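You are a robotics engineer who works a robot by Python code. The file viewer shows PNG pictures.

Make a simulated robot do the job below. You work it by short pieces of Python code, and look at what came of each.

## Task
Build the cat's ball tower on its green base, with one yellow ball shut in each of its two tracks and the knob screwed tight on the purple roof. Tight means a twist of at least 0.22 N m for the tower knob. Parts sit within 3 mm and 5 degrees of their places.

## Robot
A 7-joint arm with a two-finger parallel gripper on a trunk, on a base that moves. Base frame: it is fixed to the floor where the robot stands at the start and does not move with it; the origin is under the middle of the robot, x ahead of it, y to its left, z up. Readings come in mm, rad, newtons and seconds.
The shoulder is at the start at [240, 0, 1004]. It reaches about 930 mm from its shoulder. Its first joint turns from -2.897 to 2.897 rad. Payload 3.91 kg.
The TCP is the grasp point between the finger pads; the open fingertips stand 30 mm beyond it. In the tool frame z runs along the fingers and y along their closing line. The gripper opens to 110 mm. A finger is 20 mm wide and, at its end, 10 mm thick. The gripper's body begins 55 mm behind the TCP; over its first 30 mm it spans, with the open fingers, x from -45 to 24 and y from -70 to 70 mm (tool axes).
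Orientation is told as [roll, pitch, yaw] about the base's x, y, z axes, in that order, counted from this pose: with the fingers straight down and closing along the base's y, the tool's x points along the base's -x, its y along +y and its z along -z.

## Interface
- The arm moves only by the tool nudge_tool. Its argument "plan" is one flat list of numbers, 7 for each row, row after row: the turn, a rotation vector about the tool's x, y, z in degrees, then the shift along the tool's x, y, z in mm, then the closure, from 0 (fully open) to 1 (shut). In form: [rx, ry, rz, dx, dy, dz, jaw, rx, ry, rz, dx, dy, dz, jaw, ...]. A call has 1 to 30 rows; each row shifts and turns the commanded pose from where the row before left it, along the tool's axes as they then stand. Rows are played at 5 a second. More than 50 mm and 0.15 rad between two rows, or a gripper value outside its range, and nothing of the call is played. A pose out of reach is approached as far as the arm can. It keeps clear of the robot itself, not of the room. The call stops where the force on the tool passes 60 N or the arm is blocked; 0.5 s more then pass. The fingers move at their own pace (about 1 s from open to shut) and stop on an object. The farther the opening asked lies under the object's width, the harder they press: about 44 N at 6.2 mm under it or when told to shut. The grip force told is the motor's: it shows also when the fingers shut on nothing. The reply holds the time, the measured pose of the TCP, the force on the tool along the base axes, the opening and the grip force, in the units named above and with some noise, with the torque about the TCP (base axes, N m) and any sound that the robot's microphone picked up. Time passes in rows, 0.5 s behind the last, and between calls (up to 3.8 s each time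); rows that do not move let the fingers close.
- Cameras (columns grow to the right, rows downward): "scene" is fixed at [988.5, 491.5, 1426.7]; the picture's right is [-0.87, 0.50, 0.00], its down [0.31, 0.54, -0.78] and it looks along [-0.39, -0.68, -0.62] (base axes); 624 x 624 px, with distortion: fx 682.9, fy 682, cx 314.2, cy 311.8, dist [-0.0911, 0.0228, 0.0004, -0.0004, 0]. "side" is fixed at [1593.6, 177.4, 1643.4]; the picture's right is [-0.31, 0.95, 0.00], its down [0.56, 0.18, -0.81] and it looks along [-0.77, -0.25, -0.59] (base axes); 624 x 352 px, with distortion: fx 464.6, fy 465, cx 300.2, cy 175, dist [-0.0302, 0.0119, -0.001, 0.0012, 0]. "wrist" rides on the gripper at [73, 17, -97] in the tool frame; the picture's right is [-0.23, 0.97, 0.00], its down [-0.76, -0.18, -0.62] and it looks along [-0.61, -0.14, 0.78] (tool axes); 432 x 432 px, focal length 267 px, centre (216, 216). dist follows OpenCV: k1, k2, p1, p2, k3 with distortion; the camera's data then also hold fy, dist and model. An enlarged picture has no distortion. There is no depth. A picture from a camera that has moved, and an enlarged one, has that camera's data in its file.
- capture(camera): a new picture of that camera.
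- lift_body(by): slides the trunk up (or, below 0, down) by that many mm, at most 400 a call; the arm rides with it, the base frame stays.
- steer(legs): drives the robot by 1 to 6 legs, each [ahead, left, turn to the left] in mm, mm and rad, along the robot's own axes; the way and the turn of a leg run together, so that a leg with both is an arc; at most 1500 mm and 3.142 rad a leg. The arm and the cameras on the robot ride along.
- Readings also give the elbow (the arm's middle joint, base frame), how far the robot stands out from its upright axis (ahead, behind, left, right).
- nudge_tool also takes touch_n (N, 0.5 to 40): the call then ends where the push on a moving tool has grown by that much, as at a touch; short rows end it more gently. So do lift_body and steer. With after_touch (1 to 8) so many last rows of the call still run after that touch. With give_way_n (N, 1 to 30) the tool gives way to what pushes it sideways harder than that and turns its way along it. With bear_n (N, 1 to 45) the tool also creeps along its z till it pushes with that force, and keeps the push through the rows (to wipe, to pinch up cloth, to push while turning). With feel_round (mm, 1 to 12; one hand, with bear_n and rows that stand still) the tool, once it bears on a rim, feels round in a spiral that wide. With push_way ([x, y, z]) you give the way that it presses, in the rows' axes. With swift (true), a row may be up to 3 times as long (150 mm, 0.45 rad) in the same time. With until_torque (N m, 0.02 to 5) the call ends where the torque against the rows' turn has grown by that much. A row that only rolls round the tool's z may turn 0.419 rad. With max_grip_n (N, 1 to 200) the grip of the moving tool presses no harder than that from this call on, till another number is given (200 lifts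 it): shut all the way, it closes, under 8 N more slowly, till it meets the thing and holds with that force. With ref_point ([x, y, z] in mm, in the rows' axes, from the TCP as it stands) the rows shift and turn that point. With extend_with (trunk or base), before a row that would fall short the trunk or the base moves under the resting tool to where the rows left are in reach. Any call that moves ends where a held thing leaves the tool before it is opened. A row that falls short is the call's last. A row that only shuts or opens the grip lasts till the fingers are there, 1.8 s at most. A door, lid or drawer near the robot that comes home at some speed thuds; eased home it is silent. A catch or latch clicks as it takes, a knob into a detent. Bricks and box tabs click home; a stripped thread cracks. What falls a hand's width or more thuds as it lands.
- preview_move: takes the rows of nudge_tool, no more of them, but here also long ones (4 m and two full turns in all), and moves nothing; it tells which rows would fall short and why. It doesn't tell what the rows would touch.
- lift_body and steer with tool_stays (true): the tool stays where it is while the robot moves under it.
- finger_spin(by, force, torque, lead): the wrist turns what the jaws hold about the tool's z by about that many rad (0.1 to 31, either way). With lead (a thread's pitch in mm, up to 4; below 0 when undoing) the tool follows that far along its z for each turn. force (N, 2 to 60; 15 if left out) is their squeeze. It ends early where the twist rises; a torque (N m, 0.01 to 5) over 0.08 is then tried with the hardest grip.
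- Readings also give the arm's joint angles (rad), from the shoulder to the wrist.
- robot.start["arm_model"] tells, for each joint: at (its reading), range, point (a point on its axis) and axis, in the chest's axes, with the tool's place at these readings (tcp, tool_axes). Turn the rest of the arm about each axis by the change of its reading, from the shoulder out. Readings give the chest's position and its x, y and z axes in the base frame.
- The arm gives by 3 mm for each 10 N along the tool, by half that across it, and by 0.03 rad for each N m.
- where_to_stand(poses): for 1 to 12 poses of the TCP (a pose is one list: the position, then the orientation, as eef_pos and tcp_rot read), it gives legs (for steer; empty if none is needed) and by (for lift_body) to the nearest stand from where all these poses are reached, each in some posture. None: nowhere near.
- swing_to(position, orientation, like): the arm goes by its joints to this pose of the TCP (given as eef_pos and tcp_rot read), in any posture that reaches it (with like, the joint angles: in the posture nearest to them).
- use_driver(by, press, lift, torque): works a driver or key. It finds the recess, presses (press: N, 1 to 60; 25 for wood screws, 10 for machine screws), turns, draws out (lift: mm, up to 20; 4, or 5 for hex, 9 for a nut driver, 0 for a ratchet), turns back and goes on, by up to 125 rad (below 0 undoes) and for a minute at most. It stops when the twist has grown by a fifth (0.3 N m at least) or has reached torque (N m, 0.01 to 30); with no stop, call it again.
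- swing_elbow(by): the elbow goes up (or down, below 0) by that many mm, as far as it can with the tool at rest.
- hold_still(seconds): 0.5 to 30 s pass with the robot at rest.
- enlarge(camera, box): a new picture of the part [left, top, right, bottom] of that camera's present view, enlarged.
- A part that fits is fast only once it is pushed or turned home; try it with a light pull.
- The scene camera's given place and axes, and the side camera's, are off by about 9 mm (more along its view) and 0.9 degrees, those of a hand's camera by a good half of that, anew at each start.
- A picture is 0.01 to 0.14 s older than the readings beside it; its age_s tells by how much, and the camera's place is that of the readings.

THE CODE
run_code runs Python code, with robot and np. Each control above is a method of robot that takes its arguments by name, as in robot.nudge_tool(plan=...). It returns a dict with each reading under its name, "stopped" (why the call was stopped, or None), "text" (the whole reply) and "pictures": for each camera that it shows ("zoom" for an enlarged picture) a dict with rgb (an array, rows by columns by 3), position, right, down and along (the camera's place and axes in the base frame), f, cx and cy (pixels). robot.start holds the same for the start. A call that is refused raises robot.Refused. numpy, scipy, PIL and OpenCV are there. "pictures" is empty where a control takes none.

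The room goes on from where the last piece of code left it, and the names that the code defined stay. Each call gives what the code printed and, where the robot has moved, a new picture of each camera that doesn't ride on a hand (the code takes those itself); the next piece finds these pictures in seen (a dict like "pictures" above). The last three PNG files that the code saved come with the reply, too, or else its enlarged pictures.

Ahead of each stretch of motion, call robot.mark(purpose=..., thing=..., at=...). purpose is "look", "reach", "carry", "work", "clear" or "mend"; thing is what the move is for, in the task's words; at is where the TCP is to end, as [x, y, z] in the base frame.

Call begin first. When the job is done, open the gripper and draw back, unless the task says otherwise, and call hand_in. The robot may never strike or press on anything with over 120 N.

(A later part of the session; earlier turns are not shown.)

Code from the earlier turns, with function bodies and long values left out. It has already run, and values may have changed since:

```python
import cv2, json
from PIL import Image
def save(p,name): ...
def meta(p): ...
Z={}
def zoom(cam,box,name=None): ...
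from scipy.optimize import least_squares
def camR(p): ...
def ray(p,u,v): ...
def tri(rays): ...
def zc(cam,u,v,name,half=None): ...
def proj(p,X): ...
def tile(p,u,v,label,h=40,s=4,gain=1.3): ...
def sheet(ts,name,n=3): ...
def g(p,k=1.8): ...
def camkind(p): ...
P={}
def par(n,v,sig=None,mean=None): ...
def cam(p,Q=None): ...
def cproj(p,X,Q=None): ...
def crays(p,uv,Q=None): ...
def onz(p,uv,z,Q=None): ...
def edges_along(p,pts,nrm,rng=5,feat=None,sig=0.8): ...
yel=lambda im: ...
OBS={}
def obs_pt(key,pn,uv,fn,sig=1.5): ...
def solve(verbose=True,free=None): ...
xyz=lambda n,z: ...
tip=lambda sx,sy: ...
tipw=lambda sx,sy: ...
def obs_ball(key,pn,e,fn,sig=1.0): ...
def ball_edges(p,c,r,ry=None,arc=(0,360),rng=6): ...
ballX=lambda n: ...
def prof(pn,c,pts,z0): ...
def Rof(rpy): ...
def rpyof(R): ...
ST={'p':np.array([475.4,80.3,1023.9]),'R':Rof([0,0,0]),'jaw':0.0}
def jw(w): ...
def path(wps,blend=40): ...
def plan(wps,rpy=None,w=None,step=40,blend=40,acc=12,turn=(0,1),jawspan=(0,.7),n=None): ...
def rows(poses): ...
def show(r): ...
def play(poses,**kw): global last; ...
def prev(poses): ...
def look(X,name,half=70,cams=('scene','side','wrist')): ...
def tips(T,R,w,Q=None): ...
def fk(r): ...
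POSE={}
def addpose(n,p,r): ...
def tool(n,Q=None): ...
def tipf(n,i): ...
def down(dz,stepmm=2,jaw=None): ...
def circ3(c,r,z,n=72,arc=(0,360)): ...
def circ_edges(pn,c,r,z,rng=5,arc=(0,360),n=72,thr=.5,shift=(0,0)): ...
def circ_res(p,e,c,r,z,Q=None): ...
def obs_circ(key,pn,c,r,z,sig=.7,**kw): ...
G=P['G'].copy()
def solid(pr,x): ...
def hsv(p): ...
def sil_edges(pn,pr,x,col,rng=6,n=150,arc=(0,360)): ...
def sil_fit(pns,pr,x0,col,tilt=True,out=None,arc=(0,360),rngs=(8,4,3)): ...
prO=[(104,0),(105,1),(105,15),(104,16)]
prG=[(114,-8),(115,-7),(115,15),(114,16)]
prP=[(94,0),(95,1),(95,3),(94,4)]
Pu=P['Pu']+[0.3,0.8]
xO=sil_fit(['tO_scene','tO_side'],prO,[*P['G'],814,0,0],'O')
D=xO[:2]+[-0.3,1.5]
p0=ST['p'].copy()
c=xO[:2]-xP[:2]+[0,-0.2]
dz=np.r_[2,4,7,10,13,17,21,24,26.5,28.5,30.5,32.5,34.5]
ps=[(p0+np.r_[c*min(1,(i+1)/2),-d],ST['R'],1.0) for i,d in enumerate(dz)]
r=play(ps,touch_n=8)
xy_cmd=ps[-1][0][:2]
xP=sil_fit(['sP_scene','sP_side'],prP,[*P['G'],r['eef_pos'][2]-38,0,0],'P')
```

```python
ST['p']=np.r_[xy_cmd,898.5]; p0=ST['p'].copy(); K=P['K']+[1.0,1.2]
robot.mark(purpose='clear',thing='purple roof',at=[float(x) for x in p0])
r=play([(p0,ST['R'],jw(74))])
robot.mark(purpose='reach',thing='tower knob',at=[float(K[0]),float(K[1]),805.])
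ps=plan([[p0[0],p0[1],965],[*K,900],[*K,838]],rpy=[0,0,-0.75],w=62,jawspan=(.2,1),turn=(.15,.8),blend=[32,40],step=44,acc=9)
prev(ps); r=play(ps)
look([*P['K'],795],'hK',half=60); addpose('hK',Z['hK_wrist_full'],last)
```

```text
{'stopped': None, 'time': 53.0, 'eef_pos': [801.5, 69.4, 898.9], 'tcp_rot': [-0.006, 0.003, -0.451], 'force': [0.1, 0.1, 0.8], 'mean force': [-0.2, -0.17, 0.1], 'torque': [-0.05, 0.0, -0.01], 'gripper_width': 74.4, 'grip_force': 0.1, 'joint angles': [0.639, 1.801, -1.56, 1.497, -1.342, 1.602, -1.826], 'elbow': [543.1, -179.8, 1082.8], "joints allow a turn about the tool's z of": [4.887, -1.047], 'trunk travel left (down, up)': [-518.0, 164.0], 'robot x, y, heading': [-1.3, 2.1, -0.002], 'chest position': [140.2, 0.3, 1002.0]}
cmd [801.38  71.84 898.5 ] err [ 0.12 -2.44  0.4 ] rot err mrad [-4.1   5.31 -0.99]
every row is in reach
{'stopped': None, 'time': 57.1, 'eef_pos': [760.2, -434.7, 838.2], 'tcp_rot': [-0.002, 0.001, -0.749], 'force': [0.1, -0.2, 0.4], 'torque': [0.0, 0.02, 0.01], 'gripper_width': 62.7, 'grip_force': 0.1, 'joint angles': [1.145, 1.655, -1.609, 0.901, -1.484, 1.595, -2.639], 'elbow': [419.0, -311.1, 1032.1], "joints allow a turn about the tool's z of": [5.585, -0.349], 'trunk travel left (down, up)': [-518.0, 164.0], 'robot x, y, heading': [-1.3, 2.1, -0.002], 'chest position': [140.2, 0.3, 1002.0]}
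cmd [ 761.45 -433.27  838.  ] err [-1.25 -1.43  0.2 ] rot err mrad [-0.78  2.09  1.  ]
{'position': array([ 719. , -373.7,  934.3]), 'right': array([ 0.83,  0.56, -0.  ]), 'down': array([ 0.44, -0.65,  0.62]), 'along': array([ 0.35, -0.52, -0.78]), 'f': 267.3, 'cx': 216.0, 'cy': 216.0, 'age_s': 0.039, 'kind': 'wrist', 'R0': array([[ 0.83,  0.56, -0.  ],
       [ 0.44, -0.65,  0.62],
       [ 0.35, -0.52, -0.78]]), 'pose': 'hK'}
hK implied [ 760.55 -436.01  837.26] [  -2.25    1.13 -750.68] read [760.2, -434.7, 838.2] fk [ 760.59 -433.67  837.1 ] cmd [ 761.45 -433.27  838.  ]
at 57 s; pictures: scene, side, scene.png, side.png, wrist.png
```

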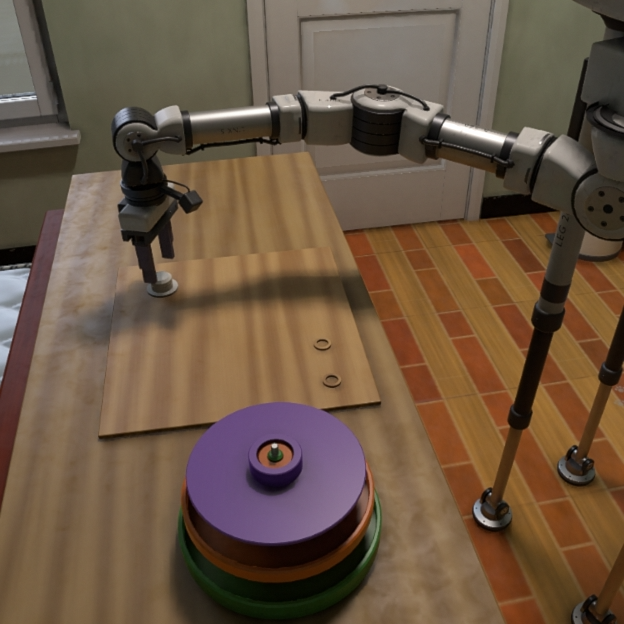

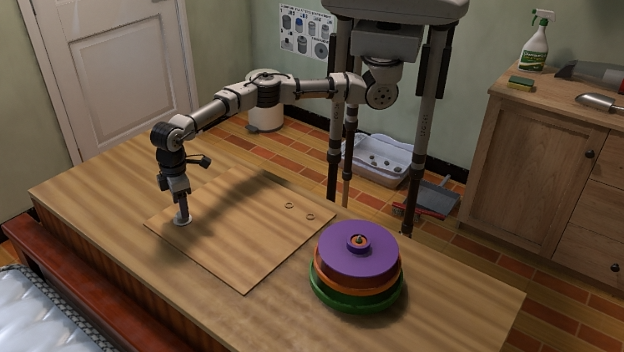

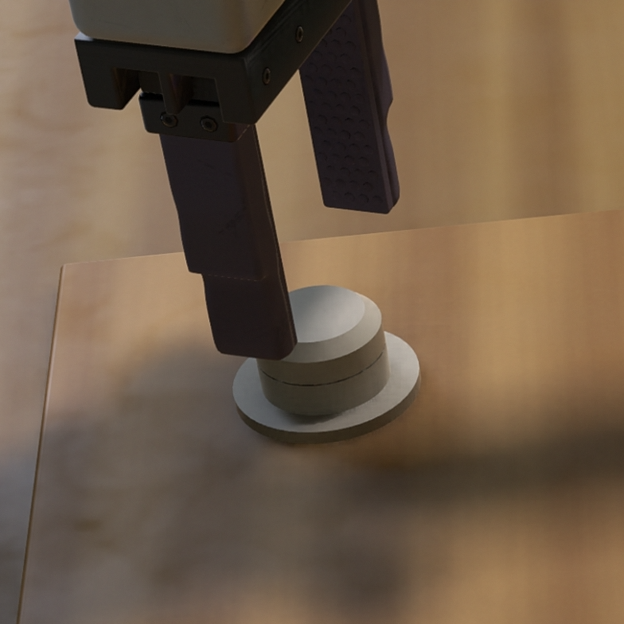

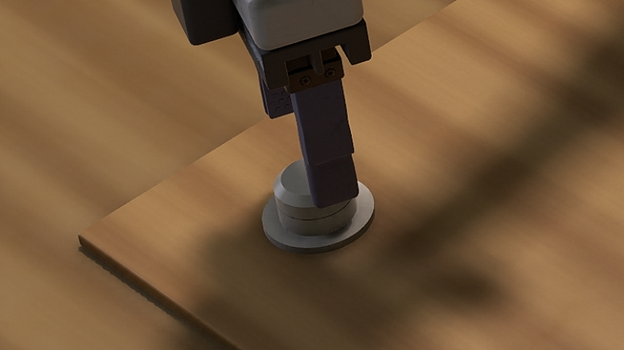

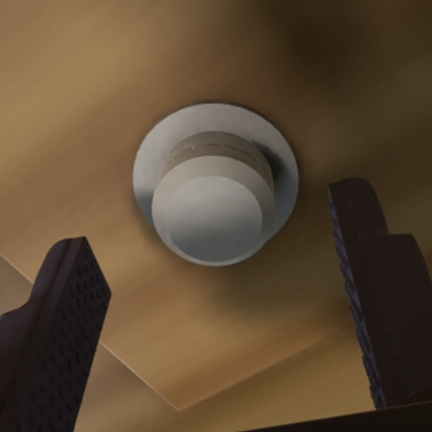

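```python
par('r_ktop',13.8); par('r_kfl',26); par('z_kfl',772.3)
for c in('scene','side','wrist'): print(c,cproj(Z['hK_'+c],tips(*tool('hK'),62.7)).round(1).tolist())
sh=np.array([214,219])-cproj(Z['hK_wrist'],np.r_[P['K'],P['z_ktop']])[0]; print(sh)
e1=obs_circ('k3','hK_wrist','K','r_ktop','z_ktop',shift=sh,rng=2.5)
e2=obs_circ('k4','hK_wrist','K','r_kfl','z_kfl',shift=sh,rng=3,arc=(10,240))
OBS.pop('k4')
e3=obs_circ('k1','s_knob','K','r_ktop','z_ktop',rng=3); e4=obs_circ('k5','s_knob','K','r_kfl','z_kfl',rng=3,arc=(-40,190))
obs_pt('i1','hK_scene',(324.3,206.3),tipf('hK',0));obs_pt('i2','hK_scene',(389.3,213.5),tipf('hK',1))
obs_pt('i6','hK_wrist',(112,293),tipf('hK',0));obs_pt('i7','hK_wrist',(85,236.3),tipf('hK',1));obs_pt('i8','hK_wrist',(328,183.5),tipf('hK',3))
solve(False)
for k in('K','z_ktop','r_ktop','r_kfl','z_kfl','G','z_stud','zb','wrist_r','wrist_t'): print(k,P[k])
for n in ['hO','hK']: print(n,tool(n)[0],'-fk',tool(n)[0]-POSE[n]['fk'],'-cmd',tool(n)[0]-POSE[n]['cmd'],rpyof(tool(n)[1])*1000)
print({k:round(float(np.linalg.norm(f(P))),1) for k,f in OBS.items() if np.linalg.norm(f(P))>1.2})
look([*G,840],'tP',half=135,cams=('scene','side'))
xP=sil_fit(['tP_scene','tP_side'],prP,[*P['G'],861,0,0],'P')
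xO=sil_fit(['tP_scene','tP_side'],prO,[*P['G'],814,0,0],'O',tilt=False)
xG=sil_fit(['tP_scene','tP_side'],prG,[*P['G'],768,0,0],'G',tilt=False)
look([*G,888],'stud',half=10,cams=('scene','side'))
for c in('scene','side'): print(cproj(Z['stud_'+c],np.r_[P['G'],P['z_stud']]))
sheet([tile(Z['stud_'+c],*cproj(Z['stud_'+c],np.r_[P['G'],P['z_stud']])[0],c,gain=1) for c in('scene','side')],'a.png',2)
```

```text
scene [[319.3, 208.8], [382.9, 216.3], [226.2, 336.0], [292.4, 344.3]]
side [[266.4, 122.3], [306.3, 109.8], [307.2, 201.1], [348.3, 187.7]]
wrist [[110.9, 293.3], [84.1, 235.6], [337.4, 248.9], [327.3, 184.0]]
[-1.98  3.15]
K [ 760.56 -436.3 ]
z_ktop [793.36]
r_ktop [14.02]
r_kfl [26.04]
z_kfl [771.28]
G [804.02  70.11]
z_stud [898.81]
zb [767.26]
wrist_r [-0.16 -0.07 -3.26]
wrist_t [ 7.43 -2.55 -9.13]
hO [ 803.34 -232.22  879.09] -fk [0.17 0.24 0.11] -cmd [-1.57 -1.75  1.09] [  -0.38    2.05 -453.98]
hK [ 759.84 -434.74  837.78] -fk [-0.75 -1.06  0.68] -cmd [-1.61 -1.47 -0.22] [  -2.31    1.33 -750.85]
{'wb2': 1.9, 'k2': 1.4, 'B1': 1.7, 'A2': 1.4, 'A3': 2.3, 'st_read': 1.2, 'hA_read': 1.5, 'hO_read': 1.4, 'gO_read': 1.5, 'hB_read': 1.7, 'B4': 1.2, 'hP_read': 1.4}
['tP_scene', 'tP_side'] x [803.45  69.28 860.92  -0.72   2.28  -0.2 ] med 0.22 [107, 145]
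['tP_scene', 'tP_side'] x [803.57  69.96 813.73  -0.     0.    -0.04] med 0.25 [70, 91]
['tP_scene', 'tP_side'] x [803.79  70.11 767.57  -0.    -0.    -0.04] med 0.25 [39, 58]
[[310.76 270.69]]
[[315.15 154.86]]
at 57 s; pictures: scene.png, side.png, a.png
```

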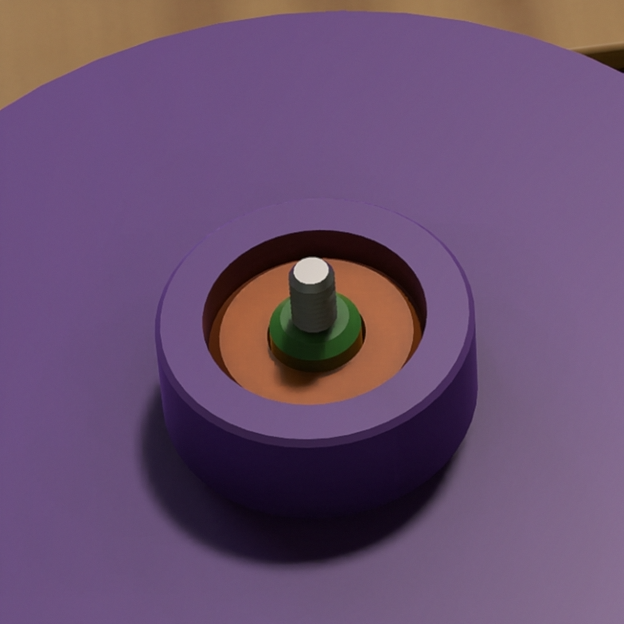

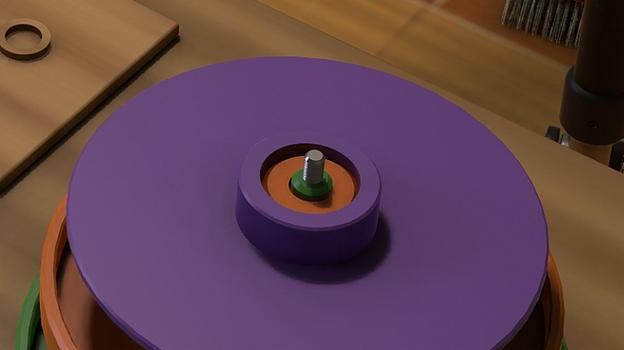

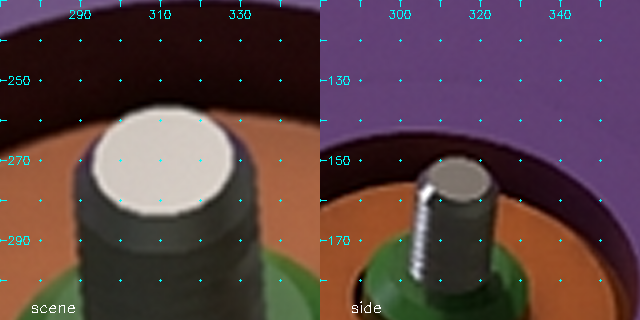

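```python
T,_=tool('hK'); tgt=ST['p']+np.r_[P['K'],805.2]-T
ps=plan([tgt],step=20,acc=8); ps.append((ps[-1][0],ps[-1][1],1.0))
r=play(ps,max_grip_n=40)
look([*P['K'],785],'gK',half=50); addpose('gK',Z['gK_wrist_full'],last)
```

```text
{'stopped': None, 'time': 59.8, 'eef_pos': [760.3, -436.1, 805.6], 'tcp_rot': [-0.002, 0.001, -0.749], 'force': [0.3, -0.5, -0.3], 'torque': [0.0, -0.01, 0.0], 'gripper_width': 34.7, 'grip_force': 43.7, 'joint angles': [1.143, 1.611, -1.63, 0.895, -1.504, 1.552, -2.642], 'elbow': [421.1, -314.3, 1015.9], "joints allow a turn about the tool's z of": [5.585, -0.349], 'trunk travel left (down, up)': [-518.0, 164.0], 'robot x, y, heading': [-1.3, 2.1, -0.002], 'chest position': [140.2, 0.3, 1002.0]}
cmd [ 762.17 -434.83  805.42] err [-1.87 -1.27  0.18] rot err mrad [-0.78  2.09  1.  ]
{'position': array([ 720.5, -375.2,  901.8]), 'right': array([ 0.83,  0.56, -0.  ]), 'down': array([ 0.44, -0.65,  0.62]), 'along': array([ 0.34, -0.52, -0.78]), 'f': 267.3, 'cx': 216.0, 'cy': 216.0, 'age_s': 0.052, 'kind': 'wrist', 'R0': array([[ 0.83,  0.56, -0.  ],
       [ 0.44, -0.65,  0.62],
       [ 0.34, -0.52, -0.78]]), 'pose': 'gK'}
gK implied [ 761.97 -437.52  804.73] [  -3.99    1.96 -749.2 ] read [760.3, -436.1, 805.6] fk [ 761.03 -435.81  804.19] cmd [ 762.17 -434.83  805.42]
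at 60 s; pictures: scene, side, scene.png, side.png, wrist.png
```

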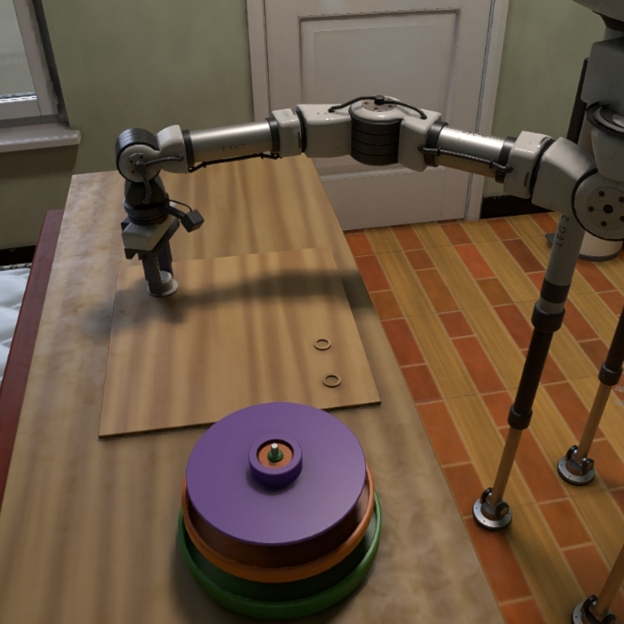

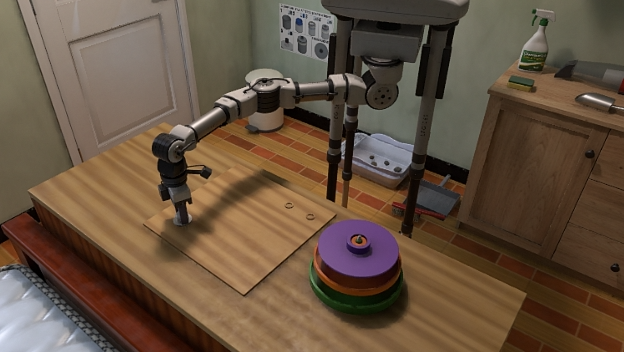

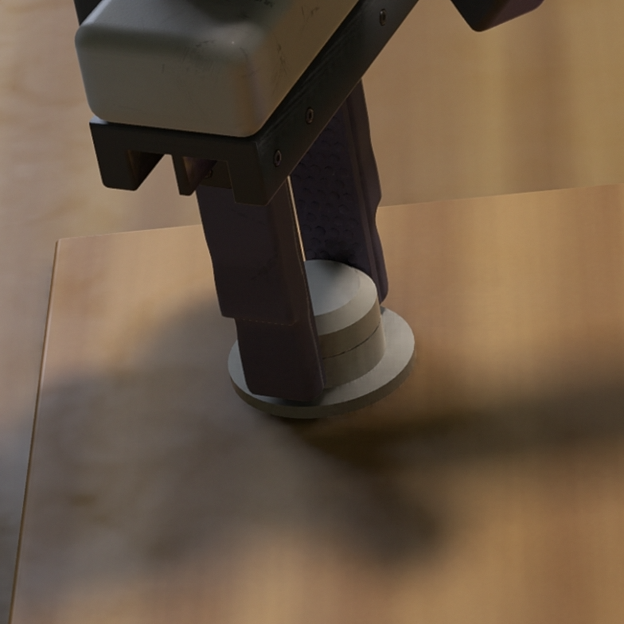

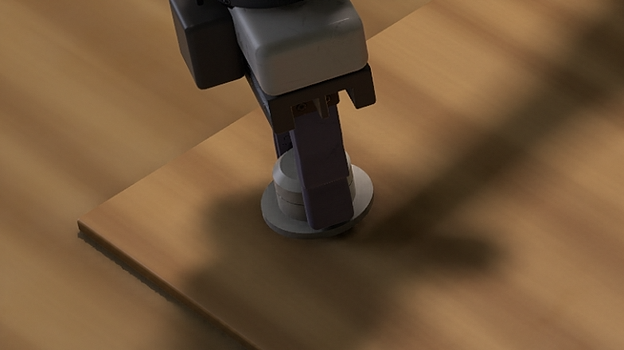

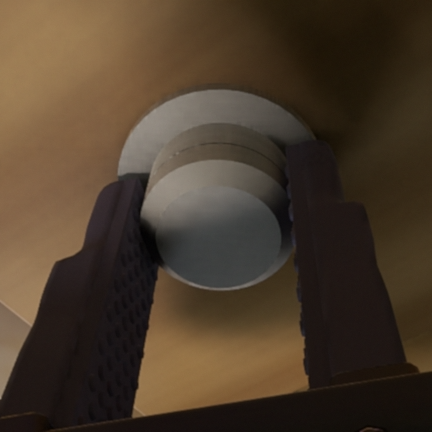

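```python
G=P['G'].copy(); p0=ST['p'].copy(); D=G+[-0.5,1.2]
robot.mark(purpose='carry',thing='tower knob',at=[float(G[0]),float(G[1]),932.])
ps=plan([[p0[0],p0[1],930],[*D,975],[*D,943]],rpy=[0,0,0.35],turn=(.15,.9),blend=[90,28],step=42,acc=8)
prev(ps); print(np.array([p for p,_,_ in ps])[-10:])
r=play(ps)
look([*G,905],'aK',half=45); addpose('aK',Z['aK_wrist_full'],last)
```

```text
every row is in reach
[[ 784.75 -158.43  954.57]
 [ 788.01 -118.5   958.12]
 [ 791.27  -78.57  961.67]
 [ 794.54  -38.64  965.22]
 [ 797.73    0.45  968.7 ]
 [ 800.41   33.23  971.61]
 [ 802.48   58.55  970.9 ]
 [ 803.41   70.04  957.57]
 [ 803.52   71.31  946.67]
 [ 803.52   71.31  943.  ]]
{'stopped': None, 'time': 64.4, 'eef_pos': [803.2, 69.8, 942.0], 'tcp_rot': [0.003, 0.003, 0.347], 'force': [-0.5, 0.0, 0.6], 'torque': [0.0, 0.01, 0.0], 'gripper_width': 34.7, 'grip_force': 43.9, 'joint angles': [0.628, 1.81, -1.464, 1.454, -1.34, 1.7, -2.634], 'elbow': [543.3, -175.3, 1092.7], "joints allow a turn about the tool's z of": [5.76, -0.349], 'trunk travel left (down, up)': [-518.0, 164.0], 'robot x, y, heading': [-1.3, 2.1, -0.002], 'chest position': [140.2, 0.3, 1002.0]}
cmd [803.52  71.31 943.  ] err [-0.32 -1.51 -1.  ] rot err mrad [ 1.8   3.84 -3.  ]
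{'position': array([ 729.2,   60.2, 1039.8]), 'right': array([-0.12,  0.99,  0.  ]), 'down': array([0.78, 0.09, 0.62]), 'along': array([ 0.62,  0.07, -0.78]), 'f': 267.3, 'cx': 216.0, 'cy': 216.0, 'age_s': 0.023, 'kind': 'wrist', 'R0': array([[-0.12,  0.99,  0.  ],
       [ 0.78,  0.09,  0.62],
       [ 0.62,  0.07, -0.78]]), 'pose': 'aK'}
aK implied [803.4   69.17 942.64] [  3.95   1.3  344.42] read [803.2, 69.8, 942.0] fk [802.52  70.1  940.74] cmd [803.52  71.31 943.  ]
at 64 s; pictures: scene, side, scene.png, side.png, wrist.png
```

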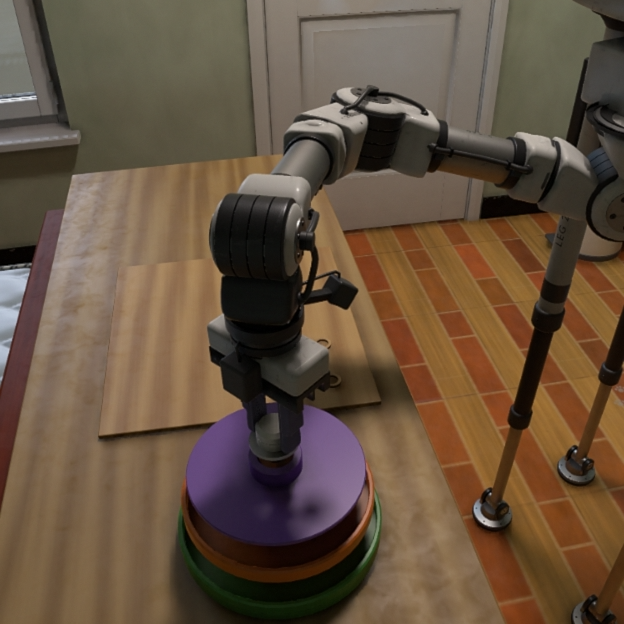

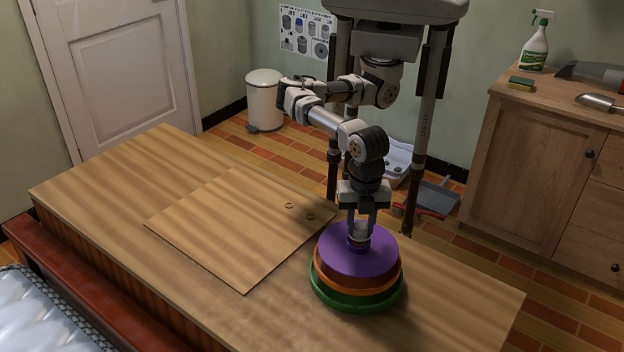

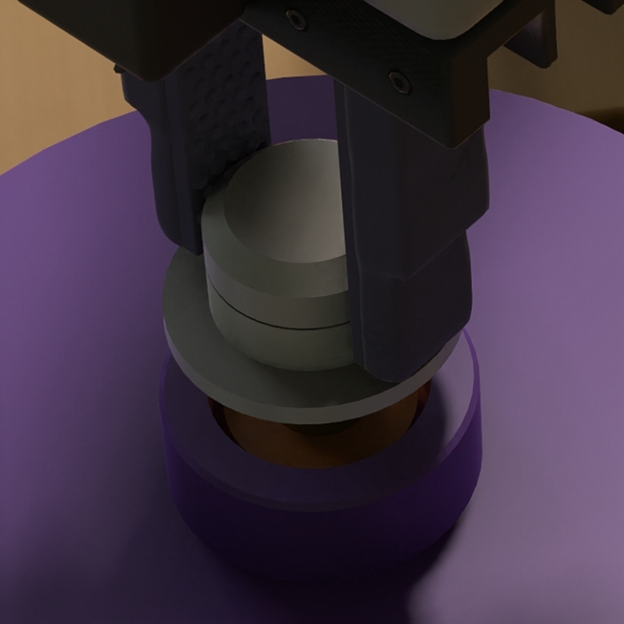

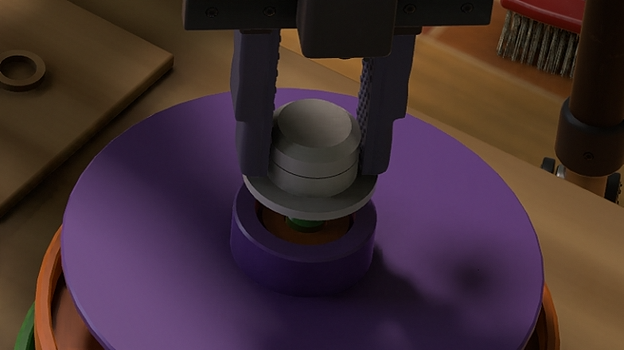

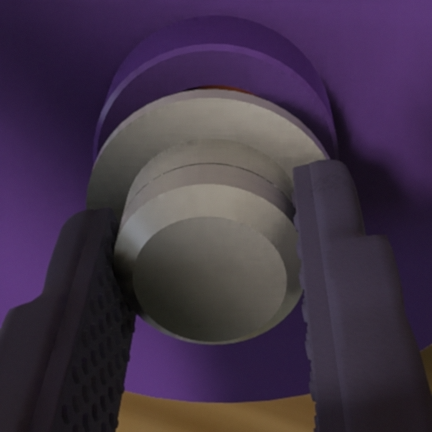

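```python
def knob_fit(name,x0,out='a.png',cams=('scene','side')):
    x=np.array(x0,float)
    for rng in (7,3,2):
        E=[]
        for c in cams:
            pn=name+'_'+c; o=cam(Z[pn])[1]; az=np.degrees(np.arctan2(o[1]-x[1],o[0]-x[0])); k=.55 if c=='side' else 1
            h=hsv(Z[pn]); grey=(h[...,1]<90)&(h[...,0]>8)&(h[...,0]<75)&(h[...,2]>35); gd=cv2.dilate(grey.astype(np.uint8),np.ones((5,5)))>0
            for r_,dz,arc in((26,0,(az-80,az+80)),(14,26,(0,360)),(26,4,(az-125,az+125))):
                e=circ_edges(pn,x[:2],r_,x[2]+dz,rng=max(rng*k,2),arc=arc,n=60,thr=.4)
                if len(e): e=e[gd[e[:,1].astype(int),e[:,0].astype(int)]]
                if len(e): E.append((pn,e,r_,dz))
        f=lambda x:np.concatenate([circ_res(Z[pn],e,x[:2],r_,x[2]+dz) for pn,e,r_,dz in E])
        s=least_squares(f,x,loss='cauchy',f_scale=.6); x=s.x
    print(name,'knob',x,'med',np.median(np.abs(s.fun)).round(2),len(s.fun))
    ims=[]
    for c in cams:
        pn=name+'_'+c; im=np.zeros((624,624,3),np.uint8); a=g(Z[pn],1.5); im[:a.shape[0],:a.shape[1]]=a
        for r_,dz in((26,0),(14,26),(26,4)):
            for e in cproj(Z[pn],circ3(x[:2],r_,x[2]+dz,48)): cv2.circle(im,(int(e[0]),int(e[1])),1,(0,255,255),-1)
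        ims.append(im)
    if out: Image.fromarray(np.hstack(ims)).save(out)
    return x
xK=knob_fit('aK',[803.4,69.3,904.5]); print(G-xK[:2])
xw=knob_fit('aK',[803.4,69.3,904.5],out=None,cams=('wrist',)); T,R=tool('aK'); print('in hand',R.T@(xw-T))
```

```text
aK knob [803.08  69.04 904.72] med 0.19 177
[0.94 1.07]
aK knob [803.24  69.68 904.12] med 0.11 65
in hand [-0.62 -0.01 38.43]
at 64 s; pictures: a.png
```

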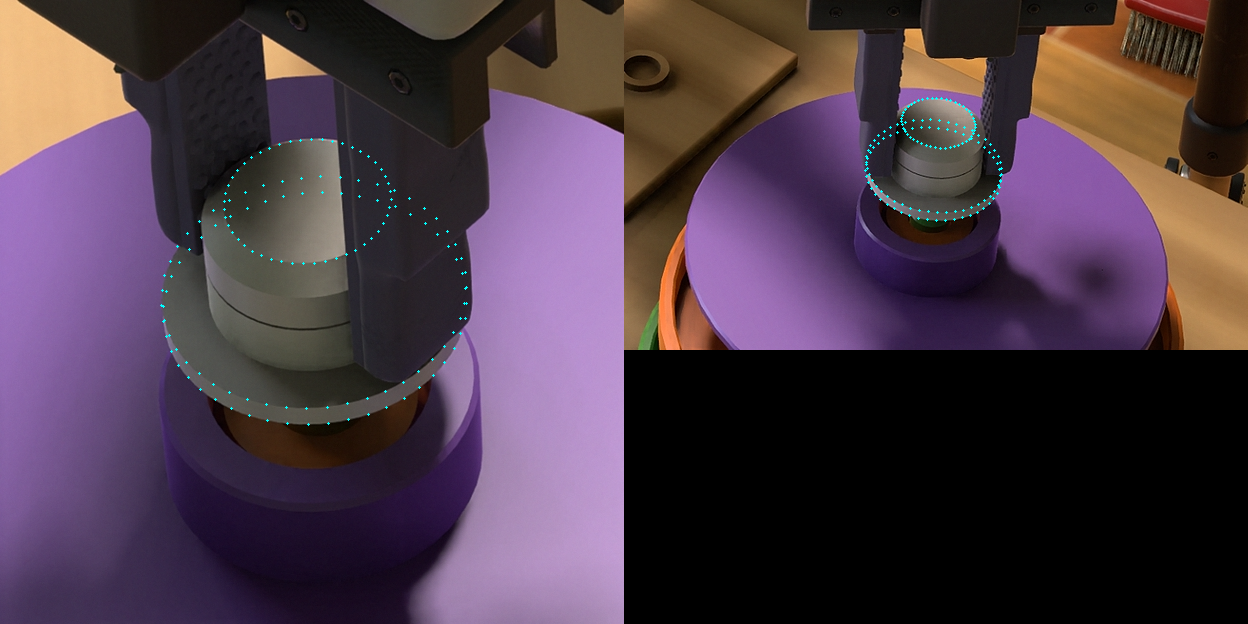

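```python
p0=ST['p'].copy(); c=np.array([.94,.95])
ps=[(p0+np.r_[c*min(1,(i+1)/2),-1.6*(i+1)],ST['R'],1.0) for i in range(13)]
r=play(ps,touch_n=4); print(fk(r)); xy_cmd=ps[-1][0][:2]
look([*G,905],'tK',half=45); addpose('tK',Z['tK_wrist_full'],last)
xK=knob_fit('tK',[*G,POSE['tK']['T'][2]-38]); print(G-xK[:2])
```

```text
{'stopped': "stopped in row 11: the force on the tool changed by as much as was asked; the commanded pose now lies on the row's line, as far along as the tool got", 'time': 67.1, 'eef_pos': [803.2, 70.6, 927.1], 'tcp_rot': [0.001, 0.003, 0.347], 'force': [0.7, 0.5, 0.6], 'torque': [-0.06, 0.0, 0.01], 'gripper_width': 34.7, 'grip_force': 43.8, 'joint angles': [0.628, 1.792, -1.48, 1.464, -1.356, 1.682, -2.628], 'elbow': [546.7, -174.4, 1085.9], "joints allow a turn about the tool's z of": [5.76, -0.349], 'trunk travel left (down, up)': [-518.0, 164.0], 'robot x, y, heading': [-1.3, 2.1, -0.002], 'chest position': [140.2, 0.3, 1002.0], 'stopped in row 11': "the force on the tool changed by as much as was asked; the commanded pose now lies on the row's line, as far along as the tool got"}
cmd [803.2  70.6 927.1] err [0. 0. 0.] rot err mrad [-0.08  3.16 -3.  ]
(array([803.56,  70.7 , 926.5 ]), array([0.  , 0.  , 0.34]))
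{'position': array([ 730.1,   61.4, 1027.6]), 'right': array([-0.12,  0.99,  0.  ]), 'down': array([0.78, 0.09, 0.62]), 'along': array([ 0.62,  0.07, -0.78]), 'f': 267.3, 'cx': 216.0, 'cy': 216.0, 'age_s': 0.036, 'kind': 'wrist', 'R0': array([[-0.12,  0.99,  0.  ],
       [ 0.78,  0.09,  0.62],
       [ 0.62,  0.07, -0.78]]), 'pose': 'tK'}
tK implied [804.25  70.29 930.39] [  3.     2.21 345.04] read [803.2, 70.6, 927.1] fk [803.56  70.7  926.5 ] cmd [803.2  70.6 927.1]
tK knob [803.83  70.15 890.66] med 0.15 147
[ 0.19 -0.04]
at 67 s; pictures: scene, side, side.png, wrist.png, a.png
```

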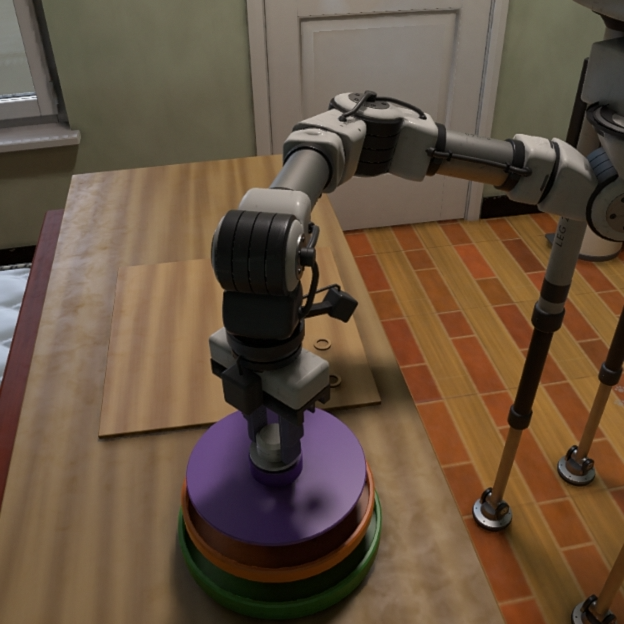

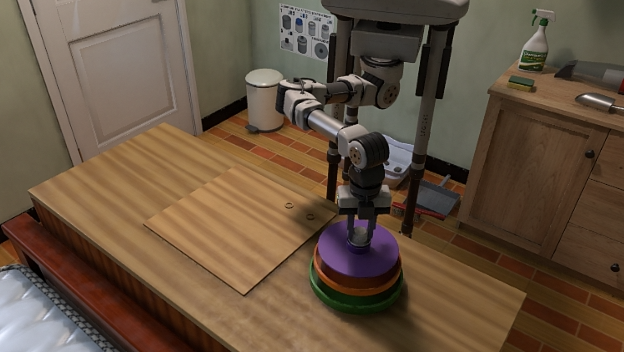

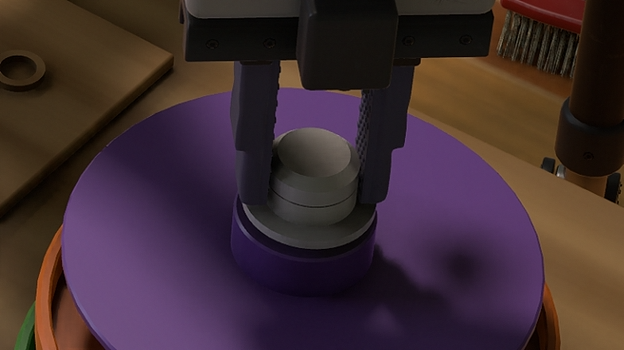

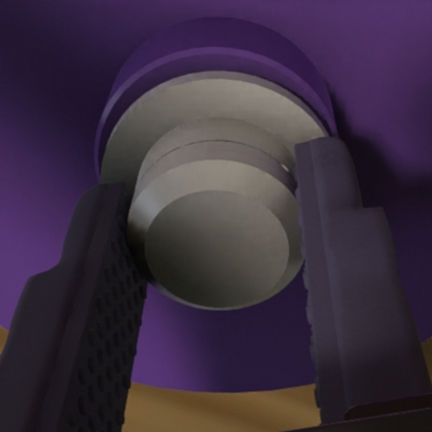

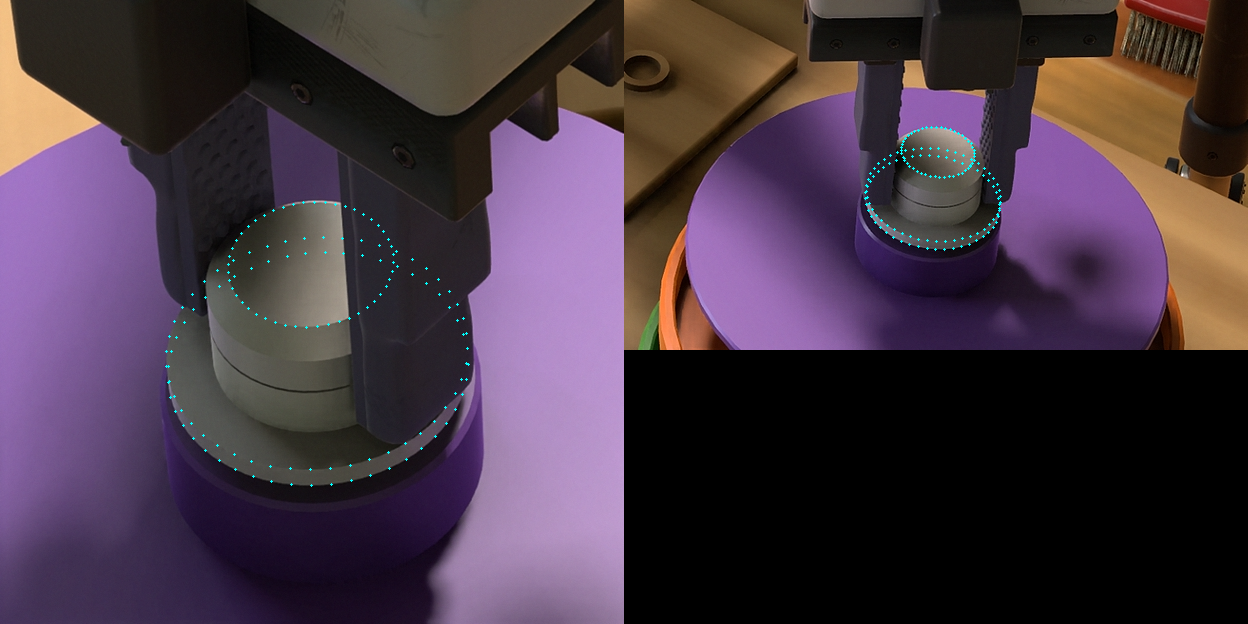

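```python
robot.mark(purpose='work',thing='tower knob',at=[float(G[0]),float(G[1]),923.])
def roll(a,jaw,step=0.35,dz=0):
    n=int(np.ceil(abs(a)/step)); return [float(x) for _ in range(n) for x in (0,0,np.degrees(a/n),0,0,dz/n,jaw)]
r=robot.nudge_tool(plan=roll(5.5,1.0,0.31),bear_n=4,until_torque=0.2); last=r; show(r); print(fk(r))
look([*G,905],'k1',half=45)
xK=knob_fit('k1',[*G,889.6])
```

```text
{'stopped': None, 'time': 71.2, 'eef_pos': [802.7, 71.3, 927.0], 'tcp_rot': [0.0, 0.003, 1.127], 'force': [0.4, -0.3, 4.5], 'torque': [-0.01, 0.05, 0.05], 'gripper_width': 34.7, 'grip_force': 44.1, 'joint angles': [0.564, 2.182, -1.955, 1.466, -0.901, 1.325, 2.705], 'elbow': [514.3, -134.0, 1199.0], "joints allow a turn about the tool's z of": [0.175, -5.76], 'trunk travel left (down, up)': [-518.0, 164.0], 'robot x, y, heading': [-1.3, 2.1, -0.002], 'chest position': [140.0, 0.3, 1002.1]}
(array([803.25,  70.85, 925.83]), array([-0.  ,  0.  ,  1.13]))
{'position': array([ 757.1,   11.2, 1024.9]), 'right': array([-0.78,  0.62, -0.  ]), 'down': array([0.49, 0.61, 0.62]), 'along': array([ 0.39,  0.49, -0.78]), 'f': 267.3, 'cx': 216.0, 'cy': 216.0, 'age_s': 0.055, 'kind': 'wrist', 'R0': array([[-0.78,  0.62, -0.  ],
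       [ 0.49,  0.61,  0.62],
       [ 0.39,  0.49, -0.78]]), 'pose': 'k1'}
k1 knob [803.8   70.16 889.57] med 0.17 168
at 71 s; pictures: scene, side, side.png, wrist.png, a.png
```

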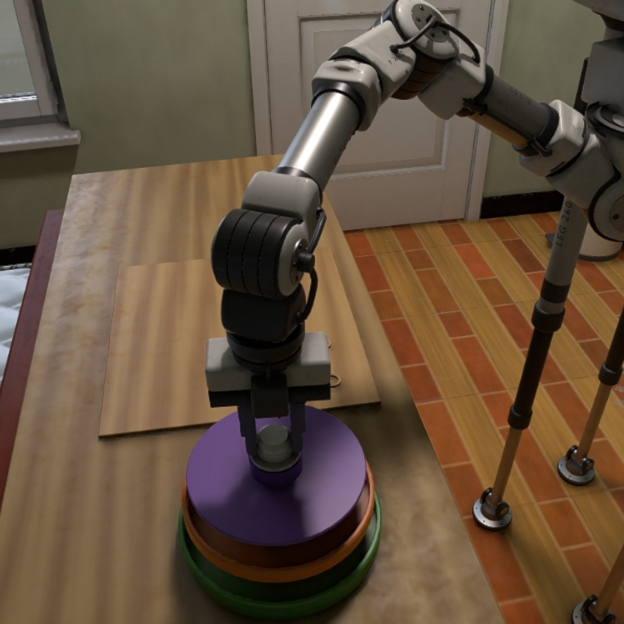

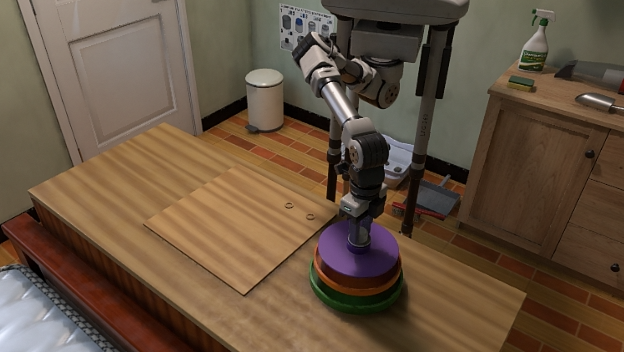

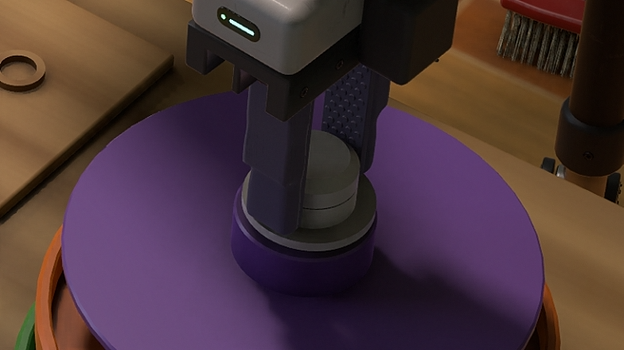

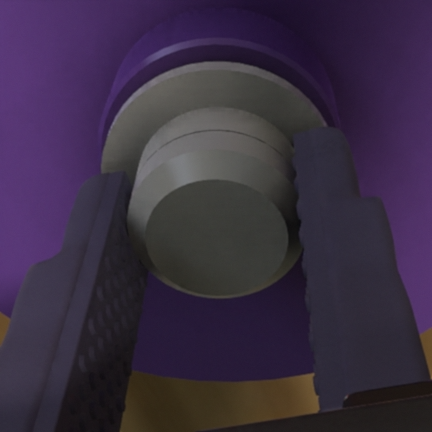

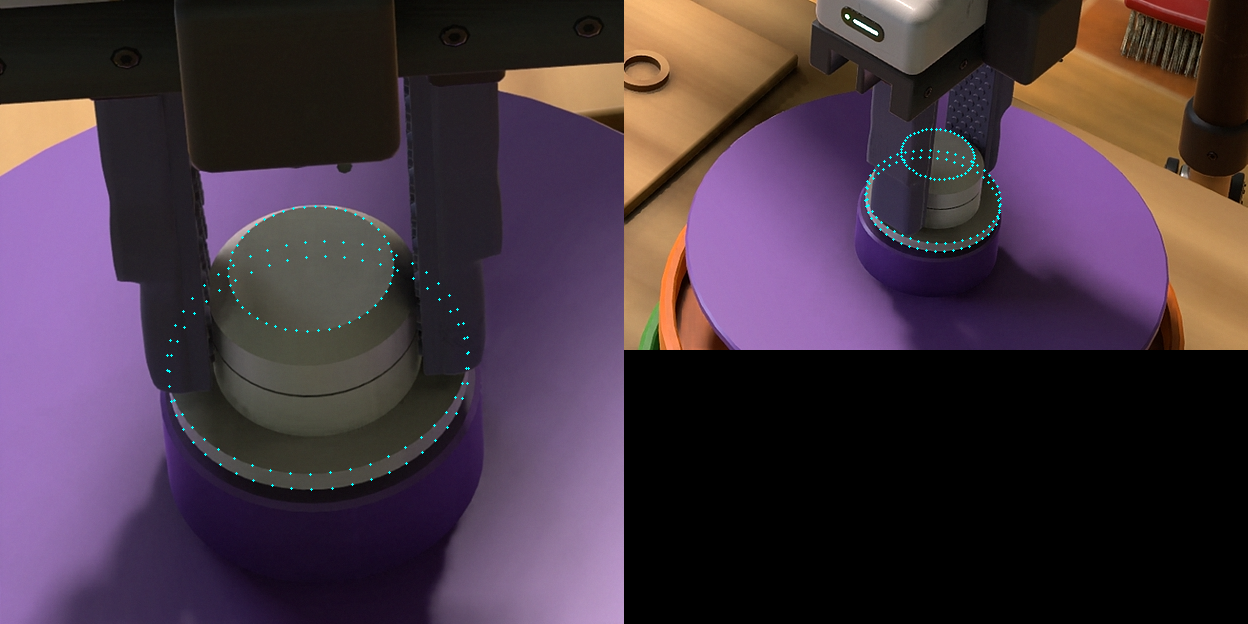

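```python
x=np.array([803.5,69.3,885,19.5])
for rng in(5,3):
    E=[(pn,circ_edges(pn,x[:2],x[3],x[2],rng=rng)) for pn in('stud_scene','stud_side')]
    x=least_squares(lambda x:np.concatenate([circ_res(Z[pn],e,x[:2],x[3],x[2]) for pn,e in E]),x,loss='cauchy',f_scale=.5).x
print('roof top',x,'rad left',(xK[2]-x[2])/1.25*2*np.pi); zroof=x[2]
def stroke(back,fwd,dz=0.0):
    global last
    o=jw(46)
    r=robot.nudge_tool(plan=[0,0,0,0,0,0,o]+roll(-back,o,0.41,dz)+[0,0,0,0,0,0,1.0],max_grip_n=20); show(r); print(fk(r))
    assert not r['stopped']
    r=robot.nudge_tool(plan=roll(fwd,1.0,0.33,dz=fwd*1.25/2/np.pi),until_torque=0.15); last=r; show(r); print(fk(r))
    return r
r=stroke(4.9,4.4,dz=-1.0)
look([*G,905],'k2',half=45)
xK=knob_fit('k2',[*G,888.7]); print('rad left',(xK[2]-zroof)/1.25*2*np.pi)
```

```text
roof top [803.39  69.   885.6   19.57] rad left 19.92861575435604
{'stopped': None, 'time': 75.6, 'eef_pos': [802.5, 70.7, 926.4], 'tcp_rot': [0.003, -0.001, -0.25], 'force': [0.7, 0.1, 0.3], 'torque': [0.04, 0.0, -0.03], 'gripper_width': 34.8, 'grip_force': 16.4, 'joint angles': [0.623, 1.73, -1.41, 1.473, -1.428, 1.74, -2.016], 'elbow': [548.5, -179.3, 1062.4], "joints allow a turn about the tool's z of": [5.061, -0.873], 'trunk travel left (down, up)': [-518.0, 164.0], 'robot x, y, heading': [-1.3, 2.1, -0.002], 'chest position': [139.8, 0.1, 1003.0]}
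(array([802.37,  71.14, 927.82]), array([ 0.  , -0.  , -0.25]))
{'stopped': None, 'time': 78.8, 'eef_pos': [804.1, 69.2, 926.3], 'tcp_rot': [0.0, 0.004, 1.633], 'force': [1.3, -0.3, 3.7], 'torque': [-0.01, -0.04, 0.04], 'gripper_width': 34.8, 'grip_force': 16.3, 'joint angles': [0.628, 1.927, -1.634, 1.466, -1.213, 1.553, 2.332], 'elbow': [531.5, -169.9, 1126.5], "joints allow a turn about the tool's z of": [0.698, -5.236], 'trunk travel left (down, up)': [-518.0, 164.0], 'robot x, y, heading': [-1.3, 2.1, -0.002], 'chest position': [139.6, 0.2, 1003.1]}
(array([803.01,  70.36, 925.91]), array([0.  , 0.01, 1.63]))
{'position': array([ 792.2,   -4.4, 1023.6]), 'right': array([-0.99,  0.17, -0.  ]), 'down': array([0.13, 0.77, 0.62]), 'along': array([ 0.1 ,  0.61, -0.79]), 'f': 267.3, 'cx': 216.0, 'cy': 216.0, 'age_s': 0.042, 'kind': 'wrist', 'R0': array([[-0.99,  0.17, -0.  ],
       [ 0.13,  0.77,  0.62],
       [ 0.1 ,  0.61, -0.79]]), 'pose': 'k2'}
k2 knob [803.81  70.16 888.71] med 0.18 183
rad left 15.648632917030275
at 79 s; pictures: scene, side, side.png, wrist.png, a.png
```

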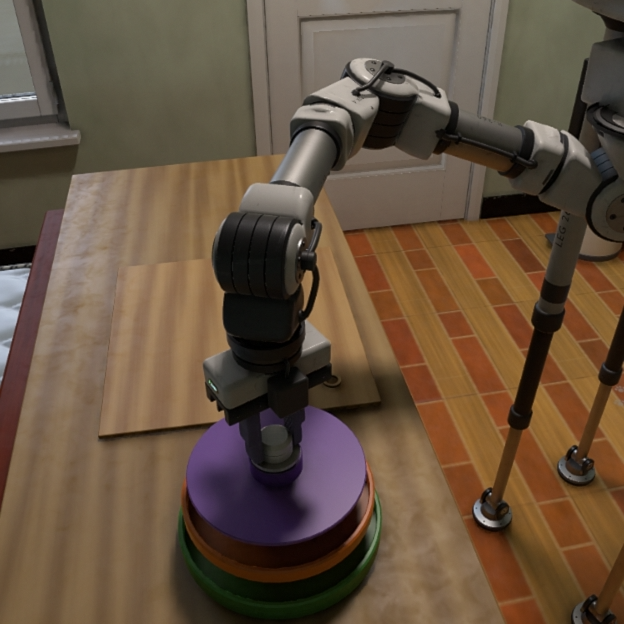

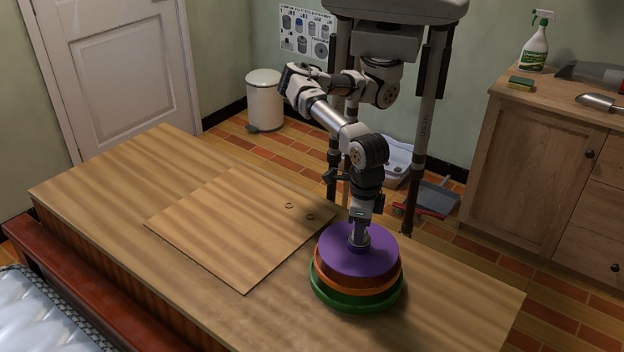

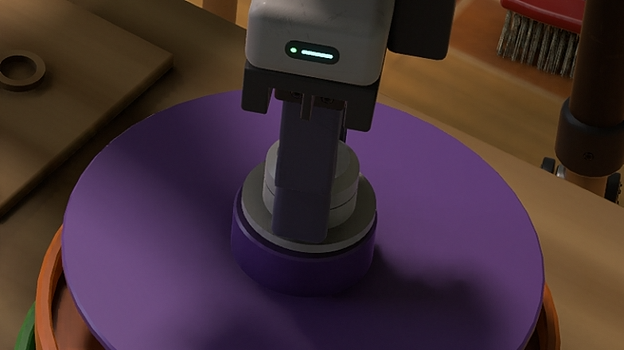

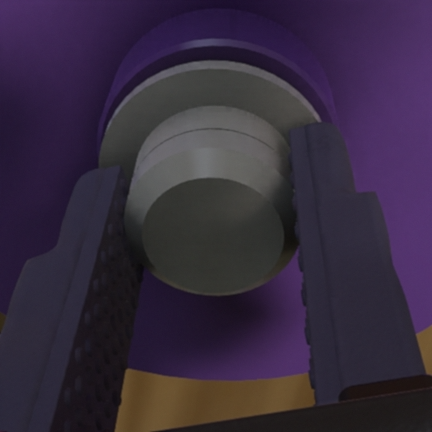

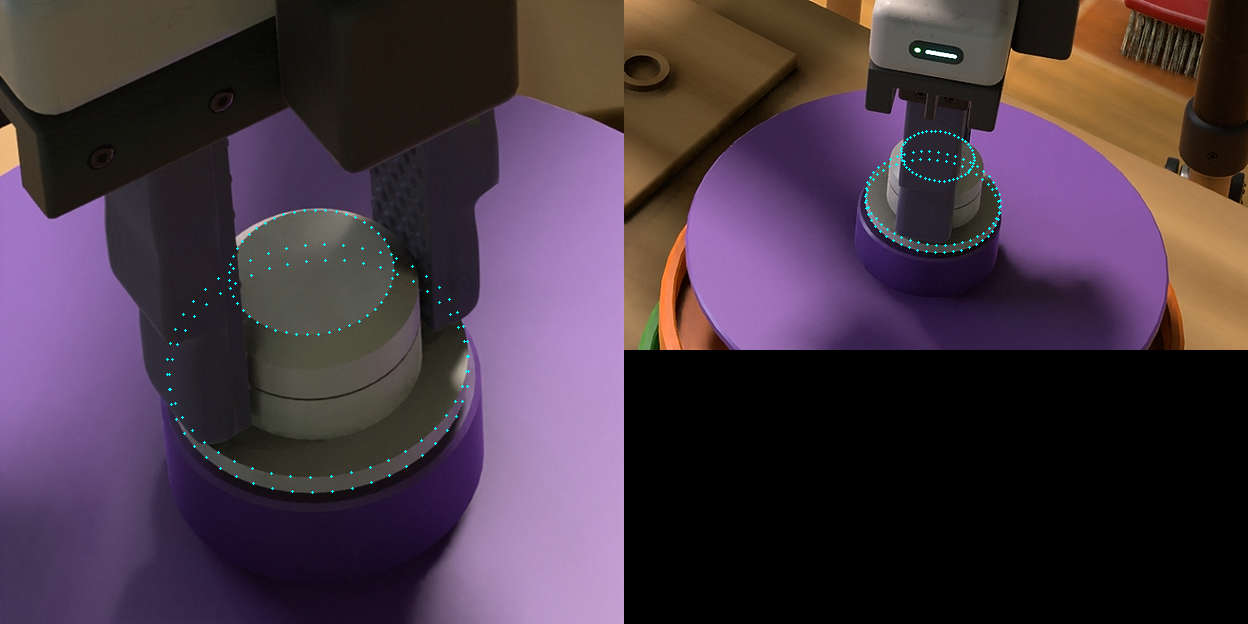

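```python
for i in range(2):
    r=stroke(4.4 if i==0 else 4.3,4.3,dz=-0.2)
    look([*G,905],'k3',half=45,cams=('scene','side'))
    xK=knob_fit('k3',[*G,xK[2]-.85]); print('rad left',(xK[2]-zroof)/1.25*2*np.pi)
    if r['stopped']: break
```

```text
{'stopped': None, 'time': 83.3, 'eef_pos': [803.9, 70.2, 924.5], 'tcp_rot': [0.001, -0.001, -0.248], 'force': [0.0, -0.9, 0.8], 'torque': [0.0, 0.03, 0.0], 'gripper_width': 35.3, 'grip_force': 16.7, 'joint angles': [0.62, 1.717, -1.401, 1.468, -1.44, 1.751, -2.019], 'elbow': [548.9, -179.1, 1059.6], "joints allow a turn about the tool's z of": [5.061, -0.873], 'trunk travel left (down, up)': [-518.0, 164.0], 'robot x, y, heading': [-1.3, 2.1, -0.002], 'chest position': [139.8, 0.1, 1003.1]}
(array([803.25,  70.35, 926.14]), array([ 0.  , -0.  , -0.25]))
{'stopped': None, 'time': 86.6, 'eef_pos': [803.2, 70.6, 924.4], 'tcp_rot': [0.002, 0.001, 1.729], 'force': [1.9, 2.1, -0.1], 'torque': [-0.03, 0.0, 0.05], 'gripper_width': 35.3, 'grip_force': 17.0, 'joint angles': [0.63, 1.901, -1.609, 1.47, -1.239, 1.569, 2.243], 'elbow': [534.9, -173.1, 1118.2], "joints allow a turn about the tool's z of": [0.873, -5.236], 'trunk travel left (down, up)': [-518.0, 164.0], 'robot x, y, heading': [-1.3, 2.1, -0.002], 'chest position': [140.8, 0.3, 1003.9]}
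(array([803.8 ,  71.55, 924.62]), array([0.  , 0.  , 1.73]))
k3 knob [803.8   70.14 887.86] med 0.18 176
rad left 11.358184135346203
{'stopped': None, 'time': 91.1, 'eef_pos': [802.7, 70.5, 924.0], 'tcp_rot': [0.001, -0.002, -0.245], 'force': [-3.8, 0.8, -0.5], 'torque': [-0.02, 0.01, -0.03], 'gripper_width': 34.9, 'grip_force': 17.1, 'joint angles': [0.618, 1.703, -1.391, 1.473, -1.457, 1.761, -2.019], 'elbow': [547.9, -176.4, 1055.2], "joints allow a turn about the tool's z of": [5.061, -0.873], 'trunk travel left (down, up)': [-518.0, 164.0], 'robot x, y, heading': [-1.4, 2.1, -0.002], 'chest position': [140.3, -0.3, 1003.4]}
(array([803.21,  70.44, 924.21]), array([-0.  , -0.  , -0.25]))
{'stopped': None, 'time': 94.4, 'eef_pos': [803.4, 70.2, 923.4], 'tcp_rot': [0.0, 0.0, 1.725], 'force': [3.2, 0.7, 2.1], 'torque': [-0.02, 0.02, 0.02], 'gripper_width': 34.9, 'grip_force': 16.8, 'joint angles': [0.634, 1.906, -1.616, 1.473, -1.234, 1.559, 2.248], 'elbow': [537.0, -172.7, 1118.3], "joints allow a turn about the tool's z of": [0.873, -5.236], 'trunk travel left (down, up)': [-518.0, 164.0], 'robot x, y, heading': [-1.3, 2.1, -0.002], 'chest position': [140.5, -0.5, 1003.7]}
(array([803.76,  69.37, 923.55]), array([-0.  , -0.  ,  1.72]))
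k3 knob [803.78  70.14 887.  ] med 0.18 168
rad left 7.0447664263404
at 94 s; pictures: scene, side, scene.png, side.png, a.png
```

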